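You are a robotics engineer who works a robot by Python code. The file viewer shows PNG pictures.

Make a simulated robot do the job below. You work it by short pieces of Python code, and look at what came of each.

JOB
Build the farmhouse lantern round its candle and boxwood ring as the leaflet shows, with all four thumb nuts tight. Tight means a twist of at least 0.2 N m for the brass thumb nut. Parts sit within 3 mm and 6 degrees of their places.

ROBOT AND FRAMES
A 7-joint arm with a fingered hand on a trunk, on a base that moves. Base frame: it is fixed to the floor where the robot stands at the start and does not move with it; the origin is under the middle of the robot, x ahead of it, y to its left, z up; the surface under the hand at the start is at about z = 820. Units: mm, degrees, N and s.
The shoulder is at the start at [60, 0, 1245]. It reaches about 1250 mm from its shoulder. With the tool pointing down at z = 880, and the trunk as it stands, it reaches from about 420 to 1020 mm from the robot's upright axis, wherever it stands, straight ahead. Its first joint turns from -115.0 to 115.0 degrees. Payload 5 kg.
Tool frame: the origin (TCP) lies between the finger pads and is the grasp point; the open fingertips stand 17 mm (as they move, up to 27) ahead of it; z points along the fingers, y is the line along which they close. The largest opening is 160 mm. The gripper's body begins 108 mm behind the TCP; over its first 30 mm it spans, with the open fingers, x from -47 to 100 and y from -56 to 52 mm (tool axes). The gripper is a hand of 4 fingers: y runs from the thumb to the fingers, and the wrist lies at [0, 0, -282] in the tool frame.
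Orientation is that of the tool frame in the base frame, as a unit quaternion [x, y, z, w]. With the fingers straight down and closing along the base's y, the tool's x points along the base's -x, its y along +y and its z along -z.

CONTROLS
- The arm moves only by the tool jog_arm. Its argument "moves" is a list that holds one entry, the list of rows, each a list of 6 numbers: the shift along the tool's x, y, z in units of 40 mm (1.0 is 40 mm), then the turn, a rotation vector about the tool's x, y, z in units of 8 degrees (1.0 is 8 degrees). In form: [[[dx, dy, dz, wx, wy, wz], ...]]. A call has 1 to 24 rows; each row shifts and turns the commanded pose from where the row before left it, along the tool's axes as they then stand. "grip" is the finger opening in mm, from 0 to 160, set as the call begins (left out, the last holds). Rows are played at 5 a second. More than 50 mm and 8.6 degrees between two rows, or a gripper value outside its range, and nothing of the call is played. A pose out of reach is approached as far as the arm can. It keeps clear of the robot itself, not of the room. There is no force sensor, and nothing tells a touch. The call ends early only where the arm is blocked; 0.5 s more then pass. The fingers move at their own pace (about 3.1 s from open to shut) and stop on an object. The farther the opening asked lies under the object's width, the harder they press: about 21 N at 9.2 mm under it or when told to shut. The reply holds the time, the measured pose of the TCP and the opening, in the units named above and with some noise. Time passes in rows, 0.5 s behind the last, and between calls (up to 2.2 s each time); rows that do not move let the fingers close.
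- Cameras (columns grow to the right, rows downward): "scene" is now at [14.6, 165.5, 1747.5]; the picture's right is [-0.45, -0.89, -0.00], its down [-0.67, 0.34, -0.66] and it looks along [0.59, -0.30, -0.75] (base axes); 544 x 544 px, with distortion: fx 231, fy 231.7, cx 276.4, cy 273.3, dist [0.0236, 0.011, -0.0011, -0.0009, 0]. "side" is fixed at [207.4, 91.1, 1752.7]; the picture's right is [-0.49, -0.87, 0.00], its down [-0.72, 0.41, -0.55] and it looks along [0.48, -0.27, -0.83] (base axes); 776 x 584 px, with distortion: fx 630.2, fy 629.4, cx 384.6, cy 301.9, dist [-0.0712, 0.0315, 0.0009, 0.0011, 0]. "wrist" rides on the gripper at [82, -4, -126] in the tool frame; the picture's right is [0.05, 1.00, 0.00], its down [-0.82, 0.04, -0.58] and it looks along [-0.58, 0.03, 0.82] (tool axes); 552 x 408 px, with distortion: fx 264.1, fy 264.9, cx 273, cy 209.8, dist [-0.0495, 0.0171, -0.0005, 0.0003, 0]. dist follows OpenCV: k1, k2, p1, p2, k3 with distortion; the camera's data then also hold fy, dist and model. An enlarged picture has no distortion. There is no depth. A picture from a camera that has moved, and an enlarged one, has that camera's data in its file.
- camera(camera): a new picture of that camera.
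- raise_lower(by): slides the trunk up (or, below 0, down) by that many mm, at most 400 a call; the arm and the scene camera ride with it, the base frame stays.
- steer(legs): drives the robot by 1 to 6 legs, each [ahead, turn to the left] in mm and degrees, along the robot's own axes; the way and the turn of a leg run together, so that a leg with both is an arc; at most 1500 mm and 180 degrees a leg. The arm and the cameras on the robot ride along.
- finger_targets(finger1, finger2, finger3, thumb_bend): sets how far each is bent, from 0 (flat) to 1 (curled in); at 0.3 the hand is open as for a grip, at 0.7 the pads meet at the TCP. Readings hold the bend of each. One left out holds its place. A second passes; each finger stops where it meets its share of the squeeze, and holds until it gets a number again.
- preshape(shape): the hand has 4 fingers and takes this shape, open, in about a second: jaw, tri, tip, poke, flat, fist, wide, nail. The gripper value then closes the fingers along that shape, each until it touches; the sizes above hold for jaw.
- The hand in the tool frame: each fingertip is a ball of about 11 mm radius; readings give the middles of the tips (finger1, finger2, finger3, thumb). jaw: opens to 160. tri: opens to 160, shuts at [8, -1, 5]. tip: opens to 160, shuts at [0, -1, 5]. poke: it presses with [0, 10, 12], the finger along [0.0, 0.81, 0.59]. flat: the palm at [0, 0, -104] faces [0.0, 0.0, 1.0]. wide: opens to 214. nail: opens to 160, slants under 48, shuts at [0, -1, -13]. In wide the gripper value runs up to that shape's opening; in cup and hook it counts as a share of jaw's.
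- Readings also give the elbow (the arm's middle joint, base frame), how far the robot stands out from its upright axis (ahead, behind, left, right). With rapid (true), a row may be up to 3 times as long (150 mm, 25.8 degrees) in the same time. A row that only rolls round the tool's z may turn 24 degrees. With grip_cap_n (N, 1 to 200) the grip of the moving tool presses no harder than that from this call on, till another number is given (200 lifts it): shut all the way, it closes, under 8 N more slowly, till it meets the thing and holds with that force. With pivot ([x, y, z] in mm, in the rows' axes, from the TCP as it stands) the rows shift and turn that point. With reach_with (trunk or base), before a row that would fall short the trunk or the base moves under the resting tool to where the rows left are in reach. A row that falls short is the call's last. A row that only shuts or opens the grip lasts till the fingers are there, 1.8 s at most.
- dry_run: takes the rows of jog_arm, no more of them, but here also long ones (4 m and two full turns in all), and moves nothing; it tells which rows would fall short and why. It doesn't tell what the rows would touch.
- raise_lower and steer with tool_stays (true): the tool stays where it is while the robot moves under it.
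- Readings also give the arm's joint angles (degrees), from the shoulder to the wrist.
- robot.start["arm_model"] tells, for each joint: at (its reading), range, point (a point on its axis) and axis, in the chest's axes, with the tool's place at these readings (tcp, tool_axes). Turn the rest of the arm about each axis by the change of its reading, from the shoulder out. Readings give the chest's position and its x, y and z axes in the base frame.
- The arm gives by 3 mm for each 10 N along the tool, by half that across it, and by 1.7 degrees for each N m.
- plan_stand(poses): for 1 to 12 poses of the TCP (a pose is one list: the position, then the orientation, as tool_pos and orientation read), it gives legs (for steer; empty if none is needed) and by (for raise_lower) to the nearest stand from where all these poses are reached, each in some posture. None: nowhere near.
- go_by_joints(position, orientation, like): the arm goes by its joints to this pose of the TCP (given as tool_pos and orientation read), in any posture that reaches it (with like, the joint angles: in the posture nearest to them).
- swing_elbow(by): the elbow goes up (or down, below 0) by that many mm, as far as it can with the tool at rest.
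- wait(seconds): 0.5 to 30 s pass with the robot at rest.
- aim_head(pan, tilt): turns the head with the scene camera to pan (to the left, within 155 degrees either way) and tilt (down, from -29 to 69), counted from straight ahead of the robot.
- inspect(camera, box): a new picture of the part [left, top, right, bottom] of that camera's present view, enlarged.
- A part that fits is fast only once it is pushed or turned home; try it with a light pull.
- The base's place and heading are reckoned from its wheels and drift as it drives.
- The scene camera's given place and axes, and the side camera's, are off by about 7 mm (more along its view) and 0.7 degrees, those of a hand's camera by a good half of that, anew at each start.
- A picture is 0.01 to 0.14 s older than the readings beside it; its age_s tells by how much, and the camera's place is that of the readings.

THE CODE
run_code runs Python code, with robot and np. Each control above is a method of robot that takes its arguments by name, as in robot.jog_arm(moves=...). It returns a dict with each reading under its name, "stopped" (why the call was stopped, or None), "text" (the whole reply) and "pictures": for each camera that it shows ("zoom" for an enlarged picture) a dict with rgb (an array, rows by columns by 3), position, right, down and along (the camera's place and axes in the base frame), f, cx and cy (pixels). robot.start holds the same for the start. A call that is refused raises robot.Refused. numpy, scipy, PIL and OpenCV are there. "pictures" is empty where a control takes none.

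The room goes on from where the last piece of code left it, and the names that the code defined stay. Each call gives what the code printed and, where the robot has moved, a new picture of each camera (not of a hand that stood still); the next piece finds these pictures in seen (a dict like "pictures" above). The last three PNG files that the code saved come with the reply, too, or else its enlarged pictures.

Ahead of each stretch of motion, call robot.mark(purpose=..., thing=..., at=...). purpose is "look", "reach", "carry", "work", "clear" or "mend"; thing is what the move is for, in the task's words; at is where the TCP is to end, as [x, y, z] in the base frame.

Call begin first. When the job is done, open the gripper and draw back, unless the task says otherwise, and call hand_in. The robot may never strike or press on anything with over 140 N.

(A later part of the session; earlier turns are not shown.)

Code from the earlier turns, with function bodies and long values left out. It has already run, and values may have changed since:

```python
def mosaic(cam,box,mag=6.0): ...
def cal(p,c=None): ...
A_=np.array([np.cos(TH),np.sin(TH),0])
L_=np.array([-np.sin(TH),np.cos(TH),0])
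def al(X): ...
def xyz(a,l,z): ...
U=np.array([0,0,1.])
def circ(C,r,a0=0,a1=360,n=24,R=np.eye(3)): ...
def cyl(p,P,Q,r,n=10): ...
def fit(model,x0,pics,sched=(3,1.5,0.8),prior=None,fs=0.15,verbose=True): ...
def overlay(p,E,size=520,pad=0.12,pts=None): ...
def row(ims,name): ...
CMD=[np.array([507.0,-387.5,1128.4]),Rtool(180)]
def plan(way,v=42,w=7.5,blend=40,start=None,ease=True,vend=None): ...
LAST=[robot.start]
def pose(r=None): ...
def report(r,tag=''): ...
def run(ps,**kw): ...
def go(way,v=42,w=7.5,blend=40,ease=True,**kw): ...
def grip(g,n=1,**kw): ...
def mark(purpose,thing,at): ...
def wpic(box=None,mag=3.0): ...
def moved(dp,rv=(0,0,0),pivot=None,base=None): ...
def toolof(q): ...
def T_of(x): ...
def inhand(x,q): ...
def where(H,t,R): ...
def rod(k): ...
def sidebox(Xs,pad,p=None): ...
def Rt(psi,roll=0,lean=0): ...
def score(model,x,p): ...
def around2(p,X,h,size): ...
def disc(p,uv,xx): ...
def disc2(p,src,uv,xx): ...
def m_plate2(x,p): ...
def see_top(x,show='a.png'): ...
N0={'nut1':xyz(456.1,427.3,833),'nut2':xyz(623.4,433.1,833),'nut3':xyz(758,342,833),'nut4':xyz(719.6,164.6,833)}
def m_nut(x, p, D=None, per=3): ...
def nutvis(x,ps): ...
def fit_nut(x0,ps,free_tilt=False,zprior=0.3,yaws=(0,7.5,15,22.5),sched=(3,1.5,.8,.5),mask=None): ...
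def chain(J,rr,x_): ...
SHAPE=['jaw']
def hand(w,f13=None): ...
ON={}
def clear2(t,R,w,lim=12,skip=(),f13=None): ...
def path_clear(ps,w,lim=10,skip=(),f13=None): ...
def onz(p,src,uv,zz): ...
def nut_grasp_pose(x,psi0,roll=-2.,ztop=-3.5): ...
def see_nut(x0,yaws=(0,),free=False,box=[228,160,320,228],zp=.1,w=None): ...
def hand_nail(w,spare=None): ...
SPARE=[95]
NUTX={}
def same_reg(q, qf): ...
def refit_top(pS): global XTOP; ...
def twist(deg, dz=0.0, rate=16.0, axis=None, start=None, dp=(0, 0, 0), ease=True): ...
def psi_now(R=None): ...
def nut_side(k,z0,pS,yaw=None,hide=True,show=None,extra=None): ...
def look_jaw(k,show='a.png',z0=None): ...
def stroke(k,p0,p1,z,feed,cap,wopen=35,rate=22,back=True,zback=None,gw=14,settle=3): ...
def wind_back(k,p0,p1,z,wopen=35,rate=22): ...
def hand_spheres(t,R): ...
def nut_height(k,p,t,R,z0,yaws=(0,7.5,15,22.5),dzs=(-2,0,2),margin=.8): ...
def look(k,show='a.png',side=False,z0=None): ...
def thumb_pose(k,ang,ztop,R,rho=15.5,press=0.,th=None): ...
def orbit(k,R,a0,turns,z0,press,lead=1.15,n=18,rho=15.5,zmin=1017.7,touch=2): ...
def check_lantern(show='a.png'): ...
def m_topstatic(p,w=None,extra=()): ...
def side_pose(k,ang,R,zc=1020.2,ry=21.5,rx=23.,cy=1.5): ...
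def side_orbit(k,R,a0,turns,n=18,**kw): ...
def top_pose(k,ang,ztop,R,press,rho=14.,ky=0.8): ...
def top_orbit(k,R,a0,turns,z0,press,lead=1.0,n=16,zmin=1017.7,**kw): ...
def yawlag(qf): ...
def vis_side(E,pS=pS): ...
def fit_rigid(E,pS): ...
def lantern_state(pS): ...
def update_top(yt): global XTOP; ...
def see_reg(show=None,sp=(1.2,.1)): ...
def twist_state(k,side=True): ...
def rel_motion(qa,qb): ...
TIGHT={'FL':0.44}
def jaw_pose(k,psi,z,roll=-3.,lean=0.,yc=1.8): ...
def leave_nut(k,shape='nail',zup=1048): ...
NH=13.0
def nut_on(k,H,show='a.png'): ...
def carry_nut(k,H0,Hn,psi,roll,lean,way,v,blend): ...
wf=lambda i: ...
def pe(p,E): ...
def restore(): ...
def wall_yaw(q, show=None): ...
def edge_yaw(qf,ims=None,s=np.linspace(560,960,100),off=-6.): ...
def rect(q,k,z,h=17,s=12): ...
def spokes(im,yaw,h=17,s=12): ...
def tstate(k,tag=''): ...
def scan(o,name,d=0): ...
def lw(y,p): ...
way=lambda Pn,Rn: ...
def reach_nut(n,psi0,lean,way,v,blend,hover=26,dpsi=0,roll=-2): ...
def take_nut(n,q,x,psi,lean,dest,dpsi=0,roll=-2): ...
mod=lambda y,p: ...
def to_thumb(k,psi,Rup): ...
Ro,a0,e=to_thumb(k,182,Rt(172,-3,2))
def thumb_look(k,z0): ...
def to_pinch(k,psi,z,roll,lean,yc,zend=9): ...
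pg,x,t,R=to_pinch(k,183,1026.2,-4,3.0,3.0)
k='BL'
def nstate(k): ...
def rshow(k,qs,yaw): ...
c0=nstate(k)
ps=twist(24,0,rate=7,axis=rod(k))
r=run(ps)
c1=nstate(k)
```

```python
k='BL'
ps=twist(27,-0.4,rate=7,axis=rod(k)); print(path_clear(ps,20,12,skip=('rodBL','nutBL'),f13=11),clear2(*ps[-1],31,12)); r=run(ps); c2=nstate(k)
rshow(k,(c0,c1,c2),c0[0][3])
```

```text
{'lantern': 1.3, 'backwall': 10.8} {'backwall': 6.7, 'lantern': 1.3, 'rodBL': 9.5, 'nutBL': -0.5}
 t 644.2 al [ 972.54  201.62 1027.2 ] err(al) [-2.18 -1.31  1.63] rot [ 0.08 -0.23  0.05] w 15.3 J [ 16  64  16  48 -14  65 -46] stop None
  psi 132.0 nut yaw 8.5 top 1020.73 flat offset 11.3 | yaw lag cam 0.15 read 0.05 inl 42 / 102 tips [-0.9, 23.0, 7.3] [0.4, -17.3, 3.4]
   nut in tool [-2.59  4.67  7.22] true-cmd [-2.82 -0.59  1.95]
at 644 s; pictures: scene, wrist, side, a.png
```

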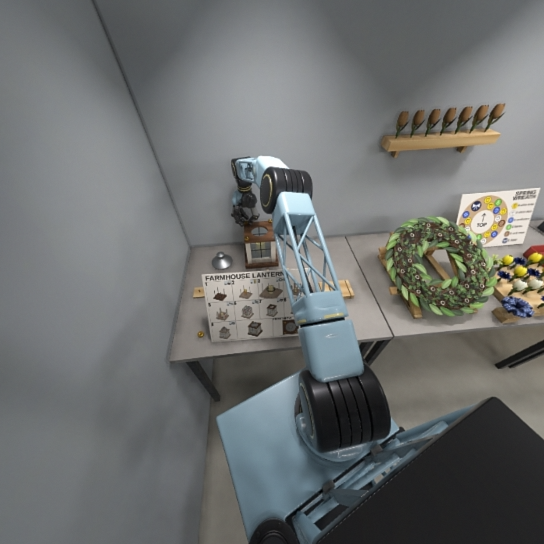

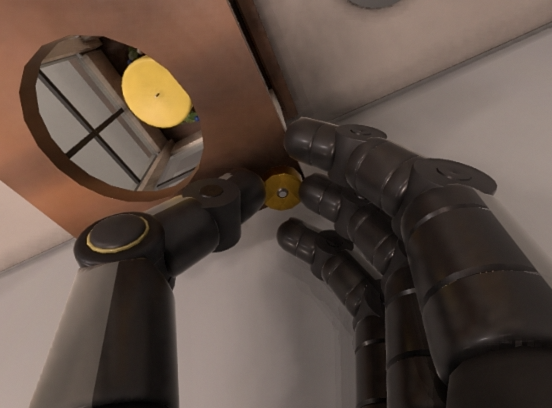

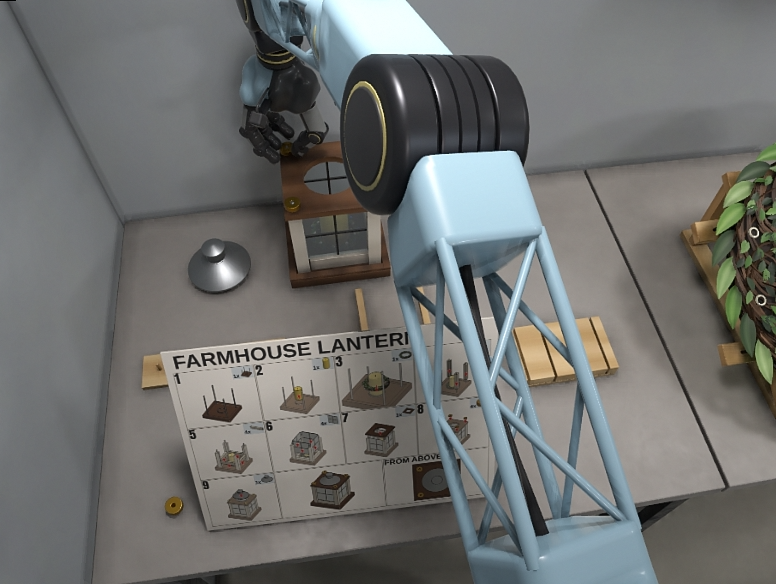

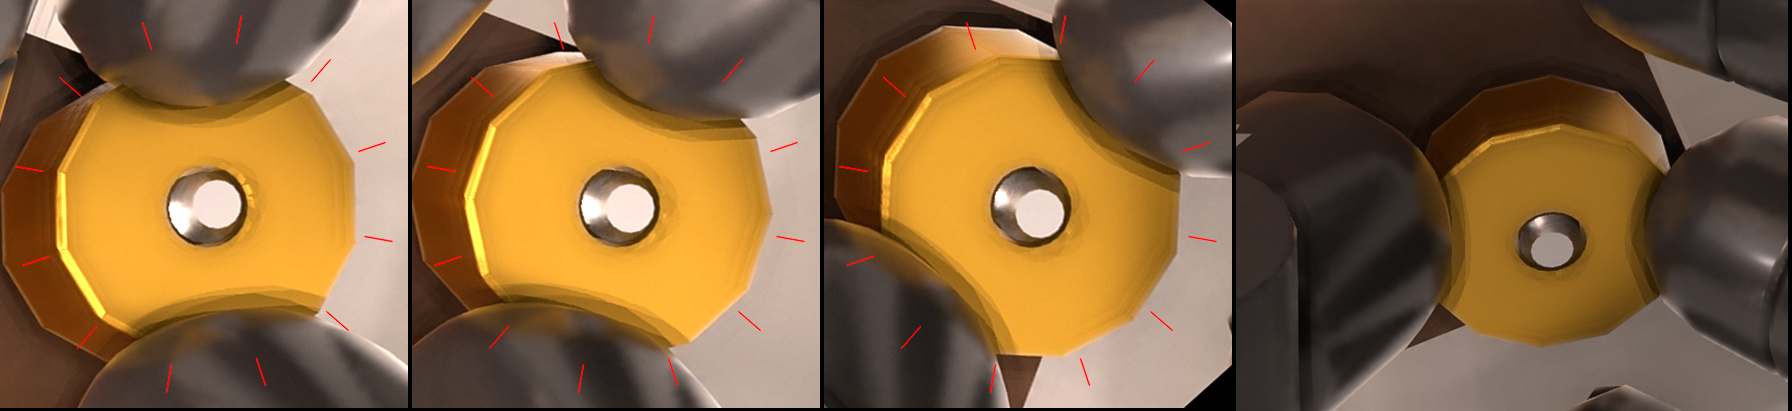

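```python
k='BL'
grip(32,1)
pg=jaw_pose(k,176,1025.6,-4,3.0,3.0); mid=jaw_pose(k,154,1025.9,-4,3.0,2.6)
ps=plan([mid,pg],v=3,w=8,blend=2); print(len(ps),path_clear(ps,32,12)); r=run(ps); print(r['fingertips'])
r=run([pg]*4,grip=10,grip_cap_n=200); print(r['fingertips'])
c3=nstate(k)
ps=twist(24,0,rate=6,axis=rod(k)); r=run(ps); c4=nstate(k)
rshow(k,(c2,c3,c4),10.3)
```

```text
t 645.7 al [ 973.64  201.83 1026.6 ] err(al) [-1.08 -1.11  1.03] rot [-0.25  0.03 -0.06] w 32.6 J [ 16  64  16  48 -14  65 -46] stop None
   tips [[29.5, 25.2, 6.6], [-0.7, 27.8, 5.6], [-30.5, 26.0, 6.1], [0.5, -27.5, 3.9]] bend [0.62, 0.62, 0.62, 0.62]
8 {'backwall': 7.8, 'lantern': 0.7, 'rodBL': 10.0, 'nutBL': 0.0}
 t 647.8 al [ 975.17  199.52 1026.8 ] err(al) [-2.03 -3.01  1.43] rot [-0.33 -0.43 -0.14] w 32.8 J [ 19  67  24  43 -20  70 -90] stop None
[[29.5, 25.2, 6.6], [-0.7, 27.8, 5.6], [-30.5, 26.0, 6.1], [-0.3, -28.7, 4.2]]
 t 649.5 al [ 974.95  199.54 1026.1 ] err(al) [-2.25 -2.98  0.73] rot [-0.   -0.32 -0.13] w 12.0 J [ 20  67  24  43 -19  70 -90] stop None
[[30.1, 13.5, 4.9], [-1.4, 20.1, 7.5], [-30.1, 13.0, 6.0], [0.0, -15.8, 3.2]]
  psi 176.0 nut yaw 5.9 top 1020.68 flat offset -5.0 | yaw lag cam -0.08 read -0.13 inl 29 / 106 tips [-1.4, 20.1, 7.5] [0.0, -15.8, 3.2]
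   nut in tool [-2.81  3.93  7.2 ] true-cmd [-2.01 -2.23  2.17]
 t 651.5 al [ 974.95  201.47 1026.2 ] err(al) [-0.85 -1.04  0.83] rot [-0.03 -0.13 -0.27] w 11.8 J [ 18  65  19  46 -16  66 -66] stop None
  psi 152.0 nut yaw 8.2 top 1020.76 flat offset -8.8 | yaw lag cam -0.06 read -0.27 inl 31 / 103 tips [-1.4, 20.1, 7.5] [0.0, -15.8, 3.2]
   nut in tool [-1.23  4.11  6.7 ] true-cmd [-1.13 -1.27  1.75]
at 651 s; pictures: scene, wrist, side, a.png
```

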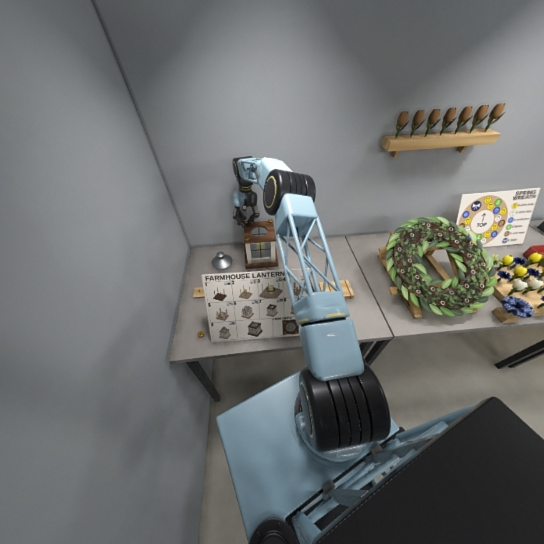

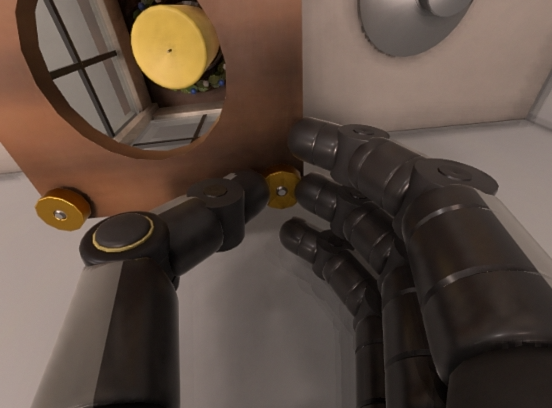

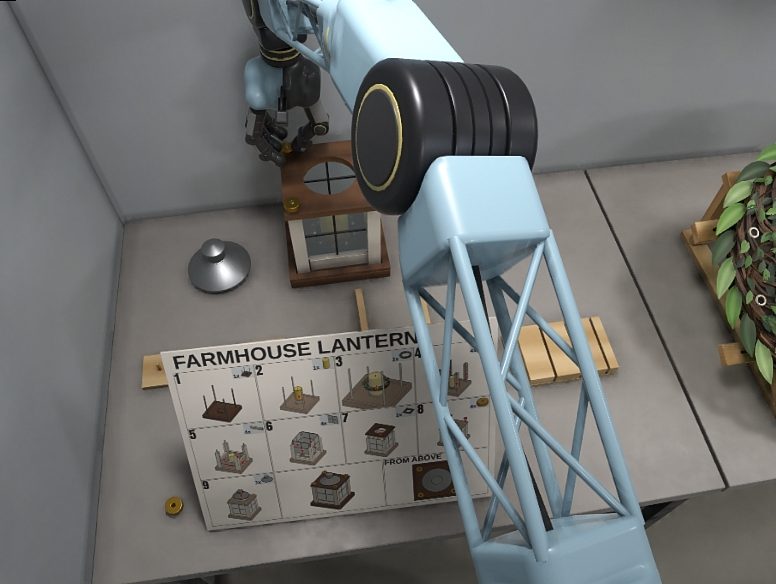

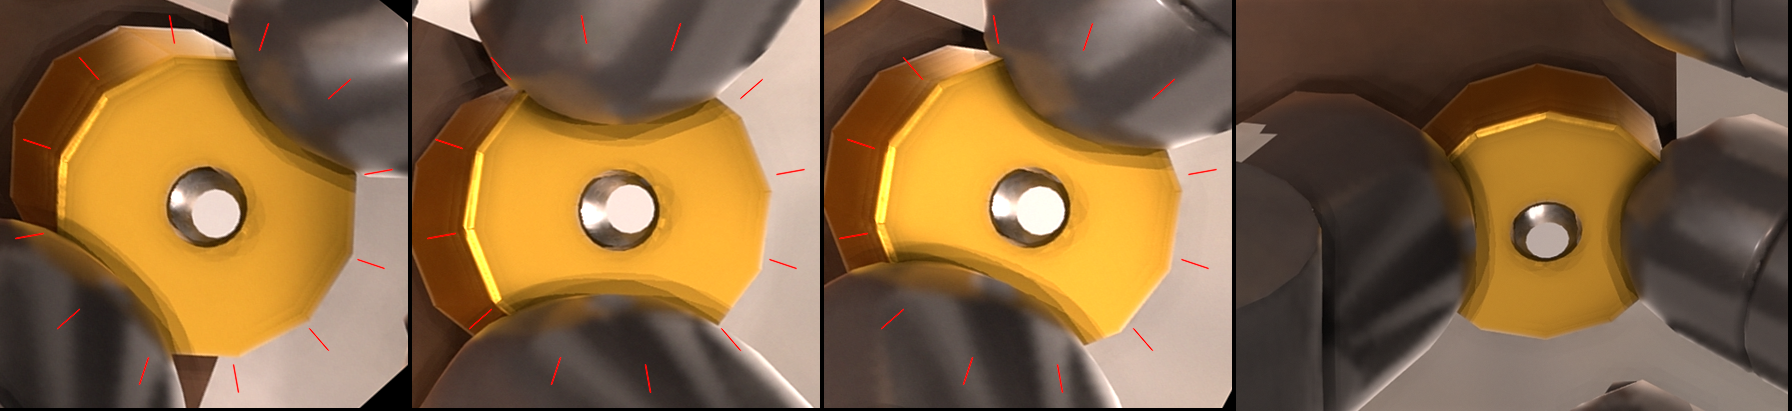

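```python
ON['BL']=1020.75; TIGHT['BL']='stall'
SHAPE[0]='nail'; SPARE[0]=125
x=N0['nut1']; 
for psi in (75,80,85,90,95):
    for lean in (2,3,4):
        Rn=Rt(psi,-2,lean); Pn=x[:3]-Rn@[0,.3,-3.7]; c={}
        for sp in (125,95):
            SPARE[0]=sp
            for dz in (0,26,60):
              for a,b in clear2(Pn+dz*U,Rn,22,30,skip=('nut1','table')).items(): c[a]=min(b,c.get(a,99))
        print(psi,lean,c)
SPARE[0]=125
Rn=Rt(85.2,-2,3); Pn=x[:3]-Rn@[0,.3,-3.7]
st=(np.r_[CMD[0][:2],1050],CMD[1])
way1=lambda Pn,Rn:[(xyz(880,270,1075),Rt(138,-3,2)),(xyz(610,425,1105),Rt(98,-2,3)),(xyz(470,436,1010),Rn),(Pn+xyz(-2,4,90),Rn)]
ps=plan(way1(Pn,Rn)+[(Pn+26*U,Rn)],v=[42,42,42,34,20],w=8,blend=[60,70,60,30],start=st); print(len(ps))
for i,(t_,R_) in enumerate(ps): print(i,al(t_).round(0),psi_now(R_).round(0),clear2(t_,R_,max(22,160-10*i),30))
SHAPE[0]='jaw'
```

```text
75 2 {'leftwall': 22.4, 'leaflet': 8.9, 'leafbase': 18.6}
75 3 {'leftwall': 20.3, 'leaflet': 11.0, 'leafbase': 18.6}
75 4 {'leftwall': 18.2, 'leaflet': 13.1, 'leafbase': 18.5}
80 2 {'leftwall': 24.2, 'leaflet': 10.1, 'leafbase': 27.4}
80 3 {'leftwall': 22.1, 'leaflet': 12.2, 'leafbase': 27.3}
80 4 {'leftwall': 20.1, 'leaflet': 14.3, 'leafbase': 27.3}
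85 2 {'leftwall': 26.7, 'leaflet': 10.4}
85 3 {'leftwall': 24.7, 'leaflet': 12.2}
85 4 {'leftwall': 22.7, 'leaflet': 14.2}
90 2 {'leftwall': 29.9, 'leaflet': 8.1, 'leafbase': 26.9}
90 3 {'leftwall': 27.9, 'leaflet': 10.3, 'leafbase': 27.1}
90 4 {'leftwall': 25.9, 'leaflet': 12.5, 'leafbase': 27.3}
95 2 {'leaflet': 6.5, 'leafbase': 23.7}
95 3 {'leaflet': 8.9, 'leafbase': 23.9}
95 4 {'leftwall': 29.9, 'leaflet': 11.3, 'leafbase': 24.1}
23
0 [ 968.  208. 1052.] 151.0 {'backwall': 18.8}
1 [ 944.  225. 1058.] 147.0 {}
2 [ 912.  247. 1066.] 143.0 {}
3 [ 879.  269. 1073.] 138.0 {}
4 [ 844.  290. 1079.] 133.0 {}
5 [ 809.  311. 1083.] 128.0 {}
6 [ 774.  331. 1087.] 122.0 {}
7 [ 739.  351. 1091.] 117.0 {}
8 [ 704.  371. 1095.] 112.0 {}
9 [ 669.  391. 1098.] 107.0 {}
10 [ 634.  408. 1098.] 102.0 {'leaflet': 18.8}
11 [ 600.  421. 1090.] 98.0 {'leaflet': 15.9}
12 [ 566.  428. 1075.] 94.0 {}
13 [ 533.  431. 1052.] 91.0 {'leftwall': 26.4}
14 [ 500.  434. 1029.] 88.0 {'leftwall': 21.7}
15 [ 477.  435. 1003.] 86.0 {'leftwall': 19.1}
16 [464. 434. 973.] 85.0 {'leftwall': 18.7}
17 [459. 433. 941.] 85.0 {'leftwall': 19.9}
18 [456. 432. 914.] 85.0 {'leftwall': 21.2}
19 [456. 431. 894.] 85.0 {'leftwall': 22.4, 'leaflet': 27.8}
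20 [457. 429. 875.] 85.0 {'leftwall': 23.6, 'leaflet': 22.3}
21 [457. 429. 861.] 85.0 {'leftwall': 24.5, 'leaflet': 19.6, 'nut1': 28.6}
22 [457. 428. 856.] 85.0 {'leftwall': 24.8, 'leaflet': 18.3, 'nut1': 24.1}
at 651 s; pictures: none, as the robot has not moved
```

```python
k='BL'
top=np.r_[CMD[0][:2],1052]; mark('clear','thumb nut',top)
r=run([moved(2*U),moved(10*U),moved(20*U),(top,CMD[1])],grip=32,grip_cap_n=200)
r=robot.preshape(shape='nail'); report(r); SHAPE[0]='nail'; SPARE[0]=125
x,xs,_=look('BL',show=None,side=True); NUTX['BL']=x
way1=lambda Pn,Rn:[(xyz(880,270,1080),Rt(138,-3,2)),(xyz(600,432,1125),Rt(98,-2,3)),(xyz(468,435,1015),Rn),(Pn+xyz(-2,4,90),Rn)]
q,x,psi=reach_nut('nut1',85,3,way1,[42,42,42,34,20],[60,70,60,30])
```

```text
t 652.8 al [ 975.41  200.58 1052.8 ] err(al) [-0.4  -1.93  0.8 ] rot [ 0.09 -0.24 -0.15] w 30.1 J [ 18  64  20  45 -16  69 -66] stop None
 t 653.7 al [ 975.35  200.45 1052.7 ] err(al) [-0.46 -2.06  0.7 ] rot [ 0.09 -0.24 -0.15] w 160.0 J [ 18  64  20  45 -16  69 -66] stop None
  wrist nut BL top 1020.82 off [ 0.27 -0.19] yaw 6.0 68 / 68 tip pts 16
  true-cmd [-0.25 -1.09 -0.21] rot [-0.12 -0.17  0.11]
  side nut BL top 1021.08 off [ 0.04 -0.18] yaw 10.2 60 / 68 tip pts 16
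psi 85.19140116664036
23 {}
 t 658.7 al [459.01 428.56 853.  ] err(al) [ 1.82  0.29 -2.9 ] rot [-0.18  0.03 -0.03] w 21.5 J [-26  46   0 116 -12  18  42] stop None
[[30.0, 124.2, -14.7], [0.0, 21.2, -11.3], [-29.8, 123.4, -12.3], [0.0, -23.8, -14.7]]
[456.98 426.27 831.85] 20.88046526293715 [42] in hand [-1.43 -1.85 22.67]
at 659 s; pictures: scene, wrist, side, a.png
```

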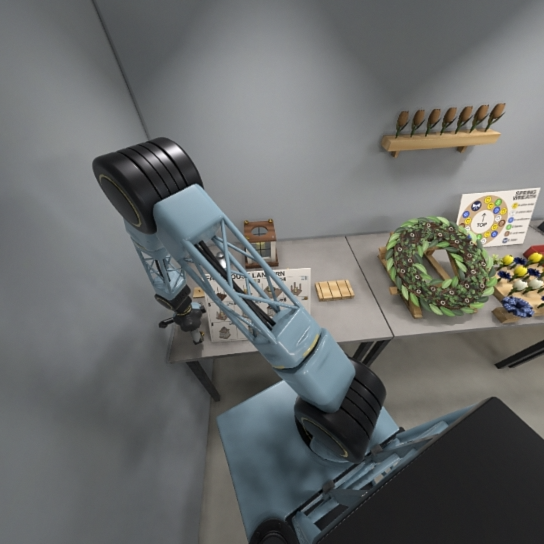

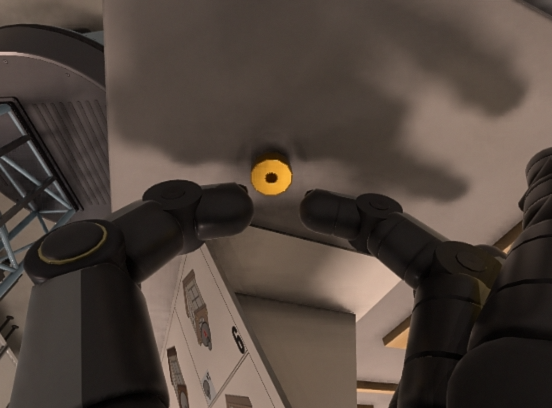

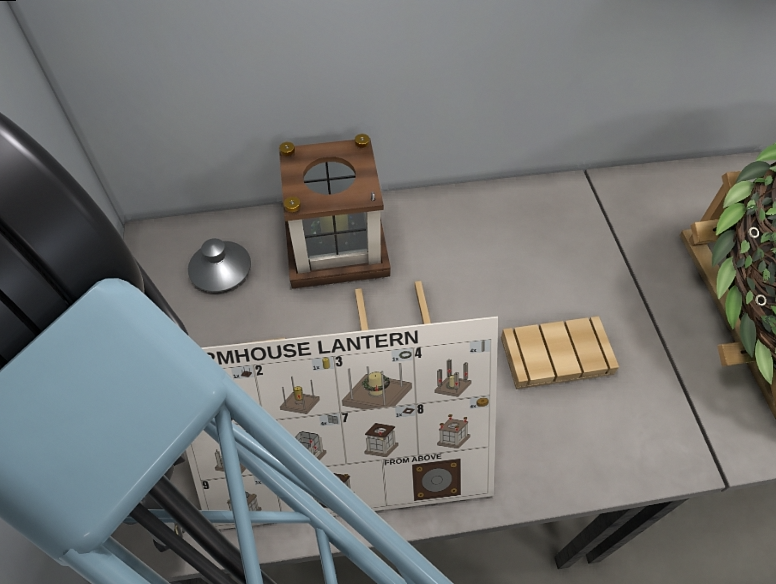

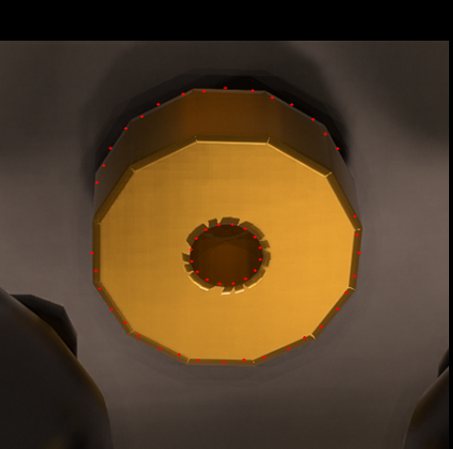

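```python
x1=x.copy(); x1[3]=10.2; nutvis(x1,[q])
pr=lambda y:[(y[2]-832.5)*.15,(y[3]-10.2)*.3,y[4]*5,y[5]*5]
x=fit(m_nut,x1,[q],sched=(1.5,.8,.5),prior=pr); print(al(x[:3]),x[3],inhand(x,q)[0])
row([overlay(q,m_nut(x,q),450,.6)],'a.png')
y=check_lantern('b.png')
print(LAST[0]['elbow'],al(np.array(LAST[0]['elbow'])))
```

```text
wrist found 50 / 52 inl 40 med 0.12
[457.11 425.87 830.89] 10.182316014688006 [-1.8  -1.87 23.65]
  side found 170 / 172 inl 165 med 0.05
  lantern shift [-0.06  0.28] yaw -0.2 tilt [-0.   -0.04]
[409.6, 175.5, 1559.3] [ 319.5   310.63 1559.3 ]
at 659 s; pictures: a.png, b.png
```

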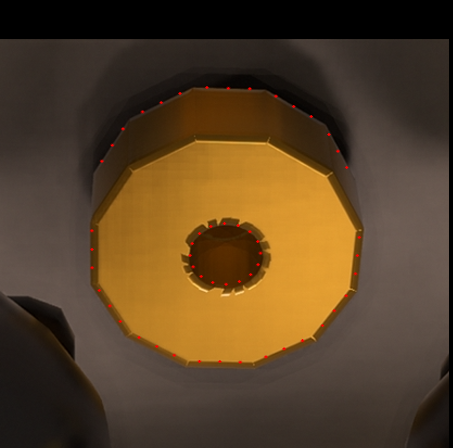

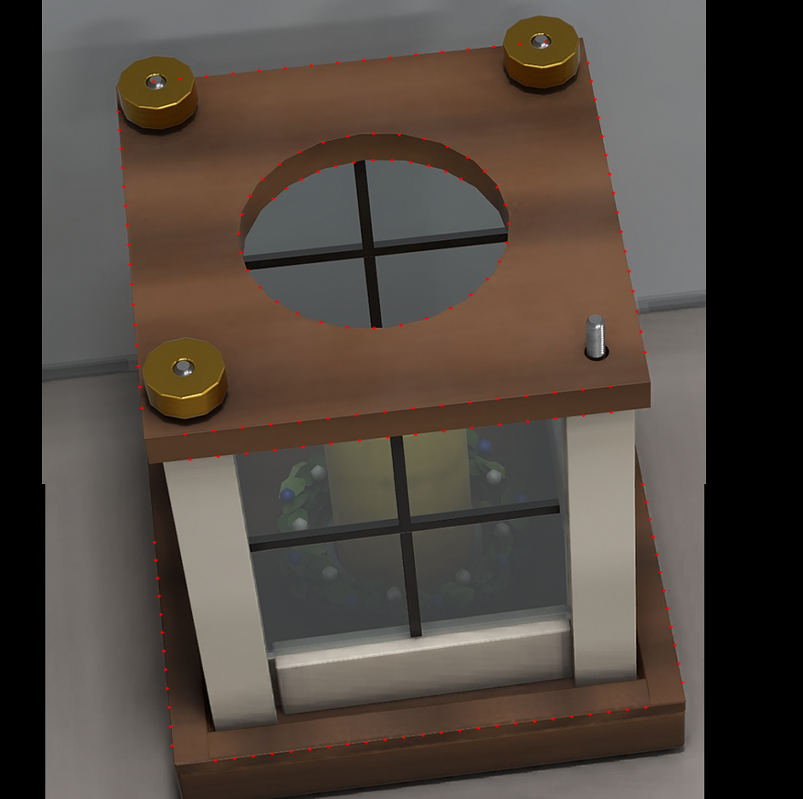

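```python
t,R=toolof(q); o=q['position']; v=x[:3]-o; x2=x.copy(); x2[:3]=o+v*(833.0-o[2])/v[2]; print(al(x2[:3]),inhand(x2,q)[0])
x=x2
psi2=x[3]+105; psi2+=30*np.round((psi-psi2)/30); Rg=Rt(psi2,-2,3); Pg=x[:3]-Rg@[0,0.3,-3.7]
tgt=(CMD[0]+Pg-t,Rg@R.T@CMD[1]); r=go([(tgt[0]+11*U,tgt[1]),tgt],v=[9,4],w=4,blend=3)
q,x,H=see_nut(x,zp=.3); row([overlay(q,q['E'],500,.8),q['rgb']],'a.png')
```

```text
[456.65 427.07 833.  ] [-0.64 -1.9  21.47]
 t 660.2 al [457.5  426.05 829.1 ] err(al) [ 0.98  0.11 -1.64] rot [-0.44 -0.25 -0.26] w 21.5 J [-27  49  -1 116 -12  16  42] stop None
  nut [456.51 426.25 832.08] yaw 10.1 tilt [ 0. -0.] [47] / 49 in hand [ 0.04  0.44 -4.68]
at 660 s; pictures: scene, wrist, side, a.png
```

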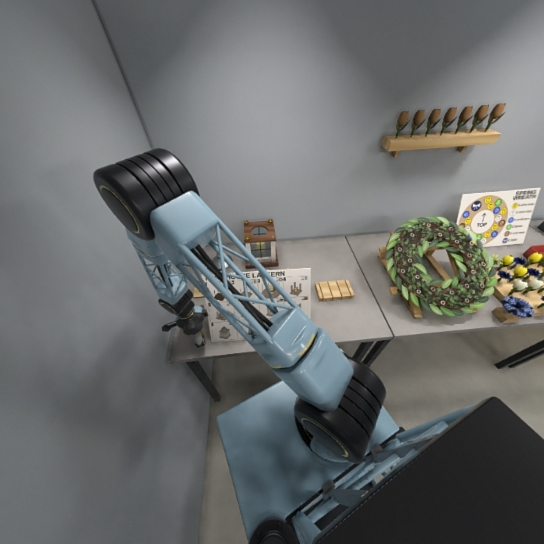

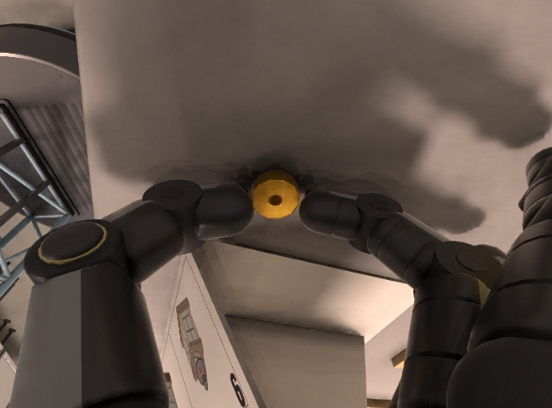

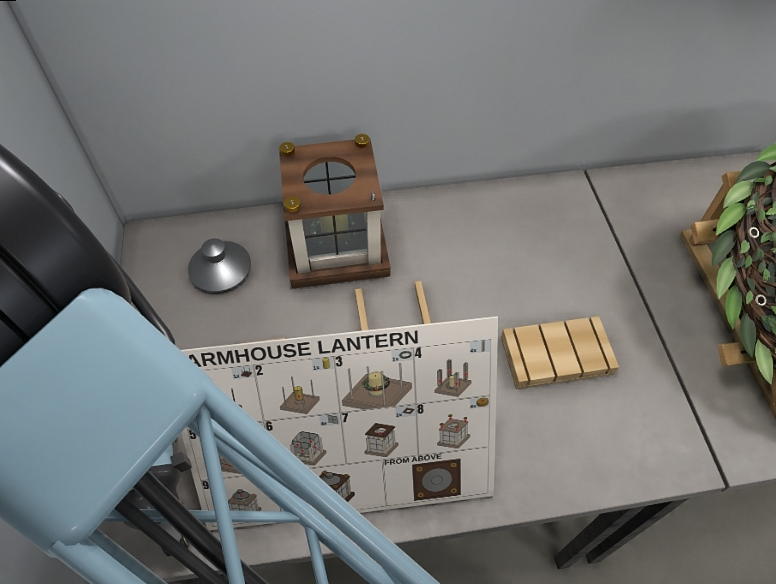

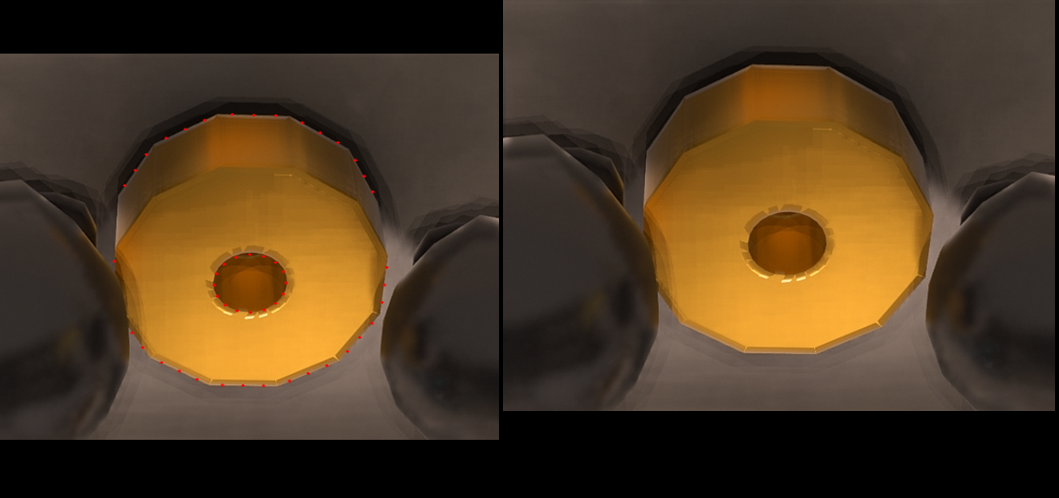

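```python
mark('carry','thumb nut',rod('FR')); grip(8,1,grip_cap_n=8); grip(8,2)
r=go([moved(10*U)],v=6); print(r['fingertips'],r['gripper_width'])
q,x,H2=see_nut(where(H,*pose()),free=True); print('  axis in tool',np.degrees(H2[1][:2,2])); row([overlay(q,q['E'],500,.8)],'a.png'); N0.pop('nut1'); H0,Hn=H,H2
SPARE[0]=95; k='FR'
P0,R0=CMD[0].copy(),CMD[1].copy()
for psi_ in (45,35,25,15,5):
    Rh=Rt(psi_,-2,3); Ph=np.r_[rod(k)[:2],1024.8]-Rh@Hn[0]; print(psi_,clear2(Ph,Rh,16,25))
SHAPE[0]='jaw'
for psi_ in range(-20,50,10):
    ps=top_orbit('FR',Rt(psi_,-4),0,1,1021,7,zmin=1020.8,rho=13.5,ky=.15); print(psi_,path_clear(ps,160,25,skip=('rodFR','nutFR')))
SHAPE[0]='nail'
Rh=Rt(32,-2,3); Ph=rod(k)+(3.2+NH)*U-Rh@Hn[0]
way2=lambda Ph,Rh:[(P0+xyz(-2,4,75),R0),(xyz(468,435,1015),R0),(xyz(605,425,1130),Rt(78,-2,3)),(Ph+xyz(-22,26,32),Rh)]
ps=plan(way2(Ph,Rh)+[(Ph,Rh)],v=[24,36,42,42,13],w=8,blend=[30,60,70,22])
for i,(t_,R_) in enumerate(ps): print(i,al(t_).round(0),psi_now(R_).round(0),clear2(t_,R_,16,30))
```

```text
t 661.3 al [457.45 425.92 829.1 ] err(al) [ 0.92 -0.02 -1.64] rot [-0.44 -0.25 -0.26] w 16.3 J [-27  49  -1 116 -12  16  42] stop None
   tips [[29.0, 114.5, -7.6], [0.3, 18.1, -11.9], [-29.4, 116.2, -6.5], [1.0, -21.7, -14.5]] bend [0.1, 0.71, 0.09, 0.56]
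 t 662.2 al [457.91 426.1  829.5 ] err(al) [ 1.39  0.16 -1.24] rot [-0.28 -0.45 -0.26] w 16.2 J [-27  49  -1 116 -12  16  42] stop None
   tips [[29.7, 100.4, 1.9], [0.3, 18.1, -11.9], [-30.2, 97.6, 3.8], [1.0, -21.7, -14.5]] bend [0.23, 0.71, 0.25, 0.56]
 t 663.2 al [456.76 425.77 836.9 ] err(al) [ 0.23 -0.18 -3.84] rot [-0.23 -0.1  -0.26] w 16.2 J [-26  48   0 116 -12  16  42] stop None
[[29.4, 94.5, 5.1], [0.3, 18.1, -11.9], [-30.4, 94.8, 3.9], [1.0, -21.7, -14.5]] 16.2
  nut [456.63 427.71 842.22] yaw 9.2 tilt [-1.09 -0.93] [38] / 41 in hand [ 0.06  0.37 -4.3 ]
  axis in tool [-1.69  1.24]
45 {'lantern': -1.5, 'rodFR': 7.4, 'rodBR': 16.7, 'nutBR': 6.7}
35 {'lantern': 7.4, 'rodFR': 7.4, 'nutBR': 19.8}
25 {'lantern': 13.5, 'rodFR': 7.4}
15 {'lantern': 13.5, 'rodFR': 7.4}
5 {'lantern': 13.5, 'rodFR': 7.4}
-20 {'lantern': 5.2}
-10 {'lantern': 5.2}
0 {'lantern': 5.2}
10 {'lantern': 5.2}
20 {'lantern': 5.2}
30 {'backwall': 11.6, 'lantern': 5.2}
40 {'backwall': -2.2, 'lantern': 5.2}
0 [456. 426. 846.] 85.0 {'leftwall': 27.3, 'table': 9.8, 'leaflet': 14.0}
1 [456. 427. 863.] 85.0 {'leftwall': 26.4, 'table': 26.8, 'leaflet': 18.2}
2 [455. 428. 887.] 85.0 {'leftwall': 25.2, 'leaflet': 23.7}
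3 [455. 430. 911.] 85.0 {'leftwall': 23.9, 'leaflet': 29.8}
4 [458. 431. 942.] 85.0 {'leftwall': 22.3}
5 [463. 433. 976.] 85.0 {'leftwall': 20.7}
6 [ 475.  434. 1008.] 85.0 {'leftwall': 19.9}
7 [ 497.  433. 1037.] 84.0 {'leftwall': 20.2}
8 [ 526.  431. 1064.] 82.0 {'leftwall': 21.6}
9 [ 558.  428. 1090.] 81.0 {'leftwall': 23.4}
10 [ 587.  420. 1110.] 78.0 {}
11 [ 614.  402. 1120.] 75.0 {}
12 [ 639.  376. 1120.] 71.0 {}
13 [ 662.  343. 1114.] 66.0 {}
14 [ 684.  310. 1107.] 62.0 {}
15 [ 707.  277. 1100.] 57.0 {}
16 [ 730.  244. 1094.] 52.0 {}
17 [ 753.  210. 1087.] 47.0 {}
18 [ 776.  177. 1081.] 43.0 {}
19 [ 799.  144. 1074.] 38.0 {}
20 [ 821.  112. 1067.] 33.0 {}
21 [ 832.   97. 1059.] 32.0 {}
22 [ 838.   90. 1051.] 32.0 {'lantern': 29.4}
23 [ 844.   83. 1042.] 32.0 {'lantern': 23.2, 'rodFR': 23.1, 'nutBR': 28.9}
24 [ 848.   78. 1036.] 32.0 {'lantern': 20.4, 'rodFR': 19.2, 'nutBR': 26.5}
25 [ 850.   76. 1034.] 32.0 {'lantern': 19.9, 'rodFR': 17.3, 'nutBR': 26.1}
at 663 s; pictures: scene, wrist, side, a.png
```

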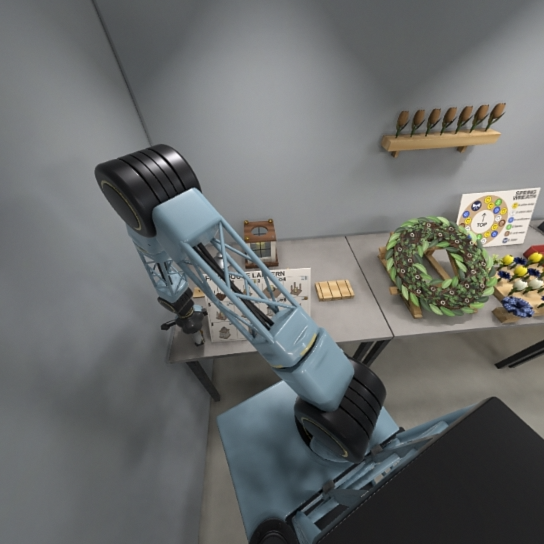

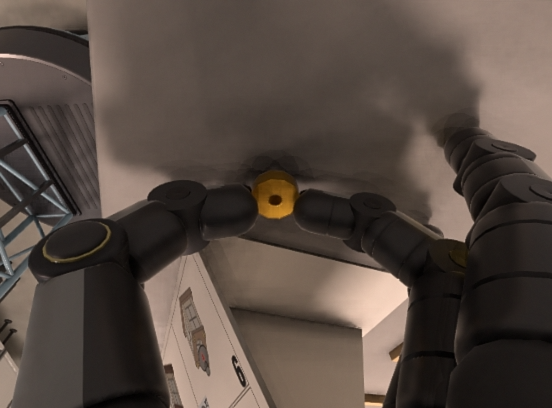

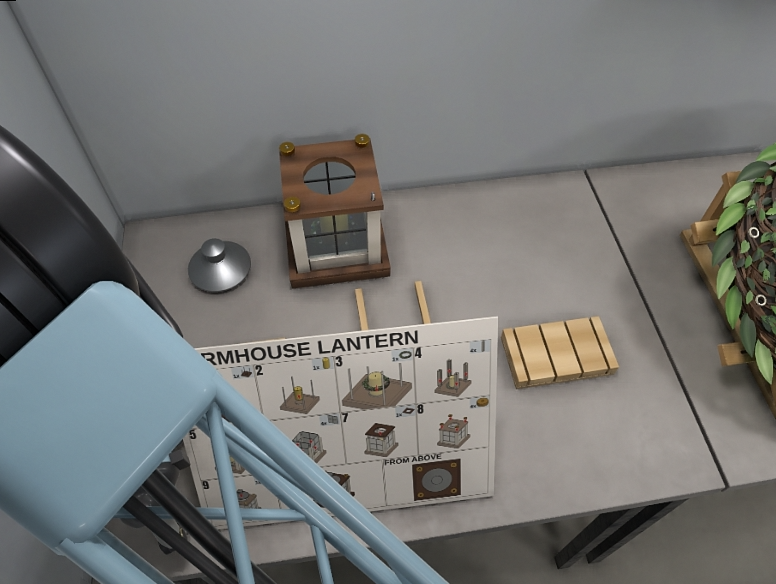

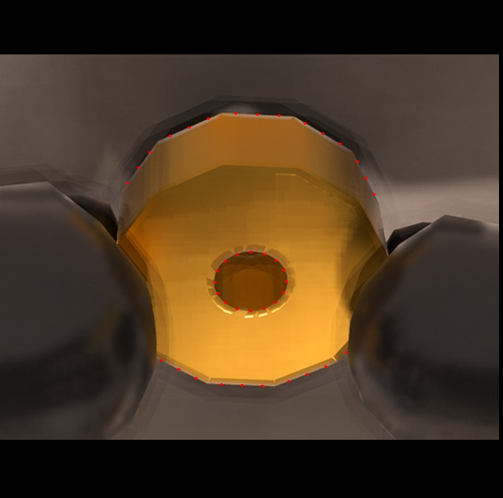

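```python
k='FR'; CMD[0]=CMD[0]-1.5*U; P0=CMD[0].copy()
xt,Hn,d,(t,R)=carry_nut(k,H0,Hn,32,-2,3,way2,[27,42,46,46,15],[30,60,70,22])
pS=cal(mosaic('side',sidebox([rod(k)],30),6))
xs,n=fit_nut(xt,[pS],zprior=3.0,yaws=(0,),sched=(2,1,.6,.4)); print(al(xs[:3]-rod(k)),n)
mod=lambda y,p: cyl(p,rod(k)+np.r_[y,0]-5*U,rod(k)+np.r_[y,0]-12*U,3,8)
y=fit(mod,np.zeros(2),[pS],sched=(2,1,.5),prior=lambda y:y*.05); print(al(np.r_[y,0]))
row([overlay(pS,np.vstack([m_nut(xs,pS),mod(y,pS)]),500,.8)],'b.png')
```

```text
23 {}
 t 668.1 al [ 847.38   76.45 1034.5 ] err(al) [-2.22  0.23  0.9 ] rot [-0.5  -0.29 -0.21] w 15.8 J [10 48 -9 79  4 54 40] stop None
  nut [ 848.23   76.72 1037.24] yaw 17.1 tilt [ 3.81 -7.2 ] [16] / 40 in hand [-1.9   0.96 -2.76]
  reg inl 43 / 116 true-cmd [-2.21  1.69  1.35] 
  nut bottom - rod tip [-2.48  0.68  3.75] top 1038.64 axis in tool [-10.39  -0.9 ]
[-2.32  0.73 16.75] [11]
  side found 14 / 16 inl 5 med 0.54
[1.23 0.29 0.  ]
at 668 s; pictures: scene, wrist, side, a.png, b.png
```

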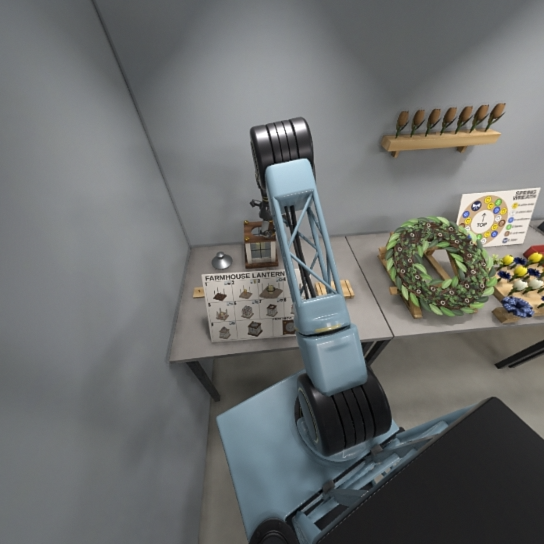

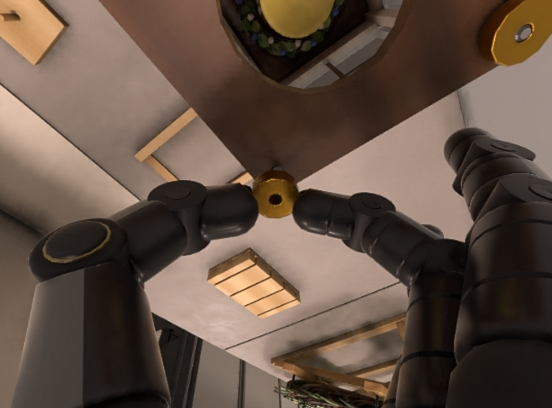

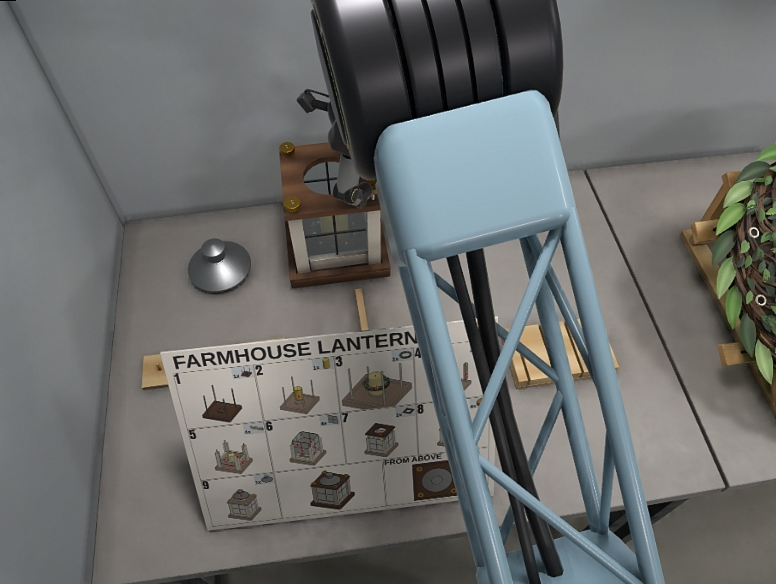

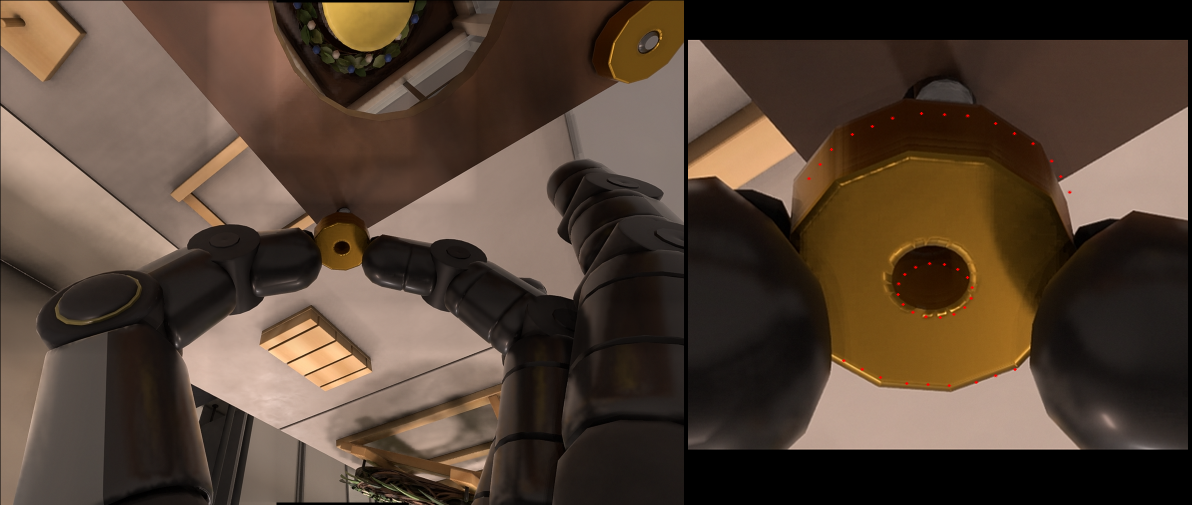

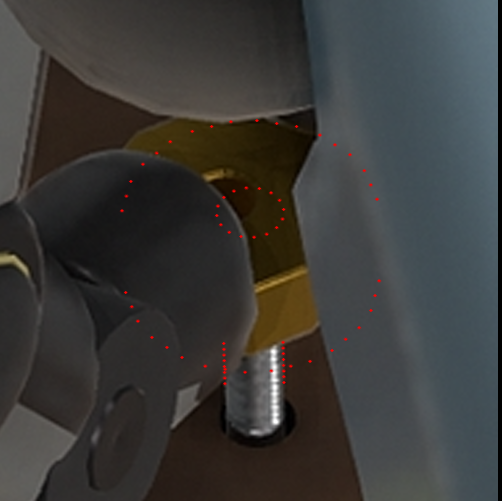

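```python
k='FR'
Hh=(np.array([0.05,0.37,-4.4]),H2[1])
qf=see_reg(sp=(1.2,.05)); t,R=toolof(qf); print('reg',qf['reg'],score(lambda x,p:qf['E'],None,qf),len(qf['E']),'true-cmd',al(t-CMD[0]))
q=same_reg(cal(wpic([228,150,320,218],6)),qf); q2=same_reg(cal(wpic([228,160,320,228],6)),qf)
best=None
for dx in (0,-1,1):
    x0=where((Hh[0]+[dx,0,0],Hh[1]),t,R)
    import io,contextlib
    with contextlib.redirect_stdout(io.StringIO()):
        x,n=fit_nut(x0,[q2],free_tilt=True,zprior=.5,yaws=(0,-6,6),sched=(1.2,.7,.4))
    if best is None or n[0]>best[1][0]: best=(x,n)
x,n=best; B,Q=T_of(x); print(n,'in hand',inhand(x,q2)[0],'tilt',al(np.r_[x[4:6],0]),'bottom - tip',al(B-NH*Q[:,2]-rod(k)),'top',al(B-rod(k)))
nutvis(x,[q2])
row([overlay(qf,qf['E'],600,.05),overlay(q2,np.vstack([m_nut(x,q2),cyl(q2,rod(k)-4*U,rod(k)-14*U,3,8),circ(np.r_[rod(k)[:2],1007.8],3,n=16)]),600,.3)],'a.png')
```

```text
reg [-1.6   0.01  0.56  0.    0.01  0.23] 44 116 true-cmd [-2.22  1.66  1.31]
[42] in hand [ 0.35  0.45 -4.19] tilt [-2.38  0.84  0.  ] bottom - tip [-2.19  1.32  4.21] top [-2.    1.86 17.2 ]
at 668 s; pictures: a.png
```

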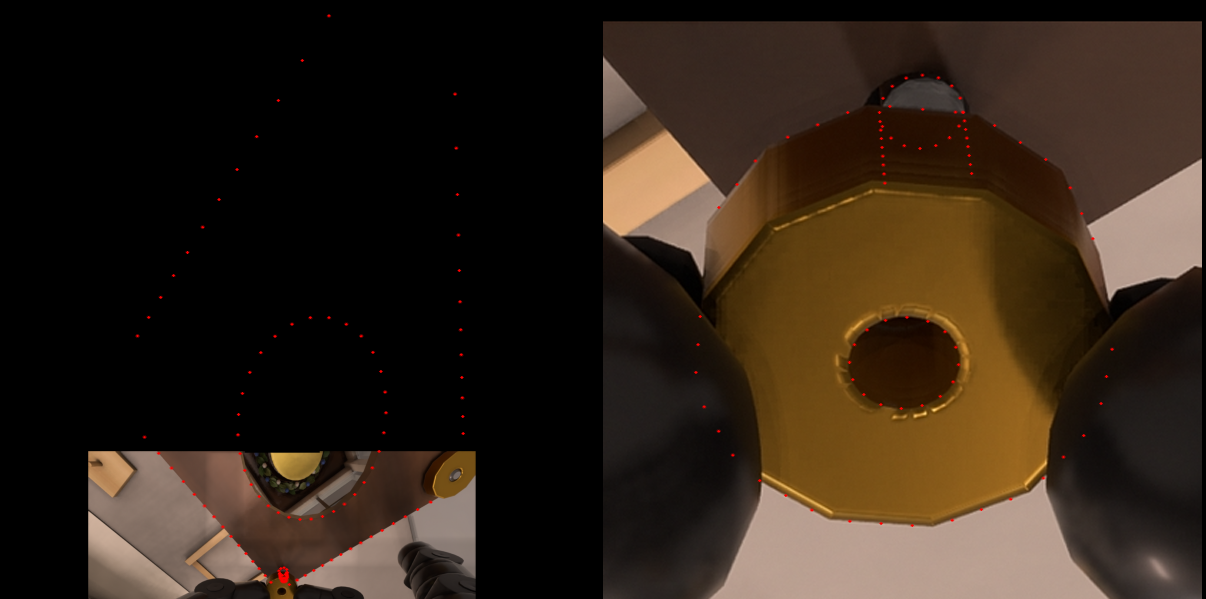

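```python
k='FR'
def nut_on2(k,Hh,show='a.png'):
    qf=see_reg(sp=(1.2,.05)); t,R=toolof(qf); print('  reg',score(lambda x,p:qf['E'],None,qf),'true-cmd',al(t-CMD[0]))
    q2=same_reg(cal(wpic([228,160,320,228],6)),qf); best=None
    for dx in (0,-1,1):
        x,n=fit_nut(where((Hh[0]+[dx,0,0],Hh[1]),t,R),[q2],free_tilt=True,zprior=.5,yaws=(0,-6,6),sched=(1.2,.7,.4))
        if best is None or n[0]>best[1][0]: best=(x,n)
    x,n=best; B,Q=T_of(x); d=al(B-NH*Q[:,2]-rod(k)); H=inhand(x,q2); print(' ',n,'in hand',H[0],'tilt',al(np.r_[x[4:6],0]),'bottom - tip',d,'top',al(B-rod(k)))
    nutvis(x,[q2]); pS=cal(mosaic('side',sidebox([rod(k)],18),6)); nutvis(x,[pS])
    row([overlay(q2,np.vstack([m_nut(x,q2),circ(np.r_[rod(k)[:2],1007.8],3,n=16)]),500,.3),overlay(pS,np.vstack([m_nut(x,pS),cyl(pS,rod(k)-4*U,rod(k)-14*U,3,8)]),500,.4)],show); return x,H,d
Hh=inhand(x,q2)
p1=moved(2.3*A_-1.7*L_-2.6*U); r=run(plan([p1],v=2.0))
x,Hh,d=nut_on2(k,Hh)
```

```text
t 669.2 al [ 851.12   72.32 1032.4 ] err(al) [-0.79 -2.2   1.4 ] rot [-0.44 -0.38 -0.21] w 15.8 J [10 48 -9 78  4 54 40] stop None
  reg 35 true-cmd [-3.65 -2.73 -3.45]
  [41] in hand [ 0.31  0.46 -4.12] tilt [-2.52  0.85  0.  ] bottom - tip [-1.34 -4.83 -3.21] top [-1.15 -4.26  9.77]
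at 669 s; pictures: scene, wrist, side, a.png
```

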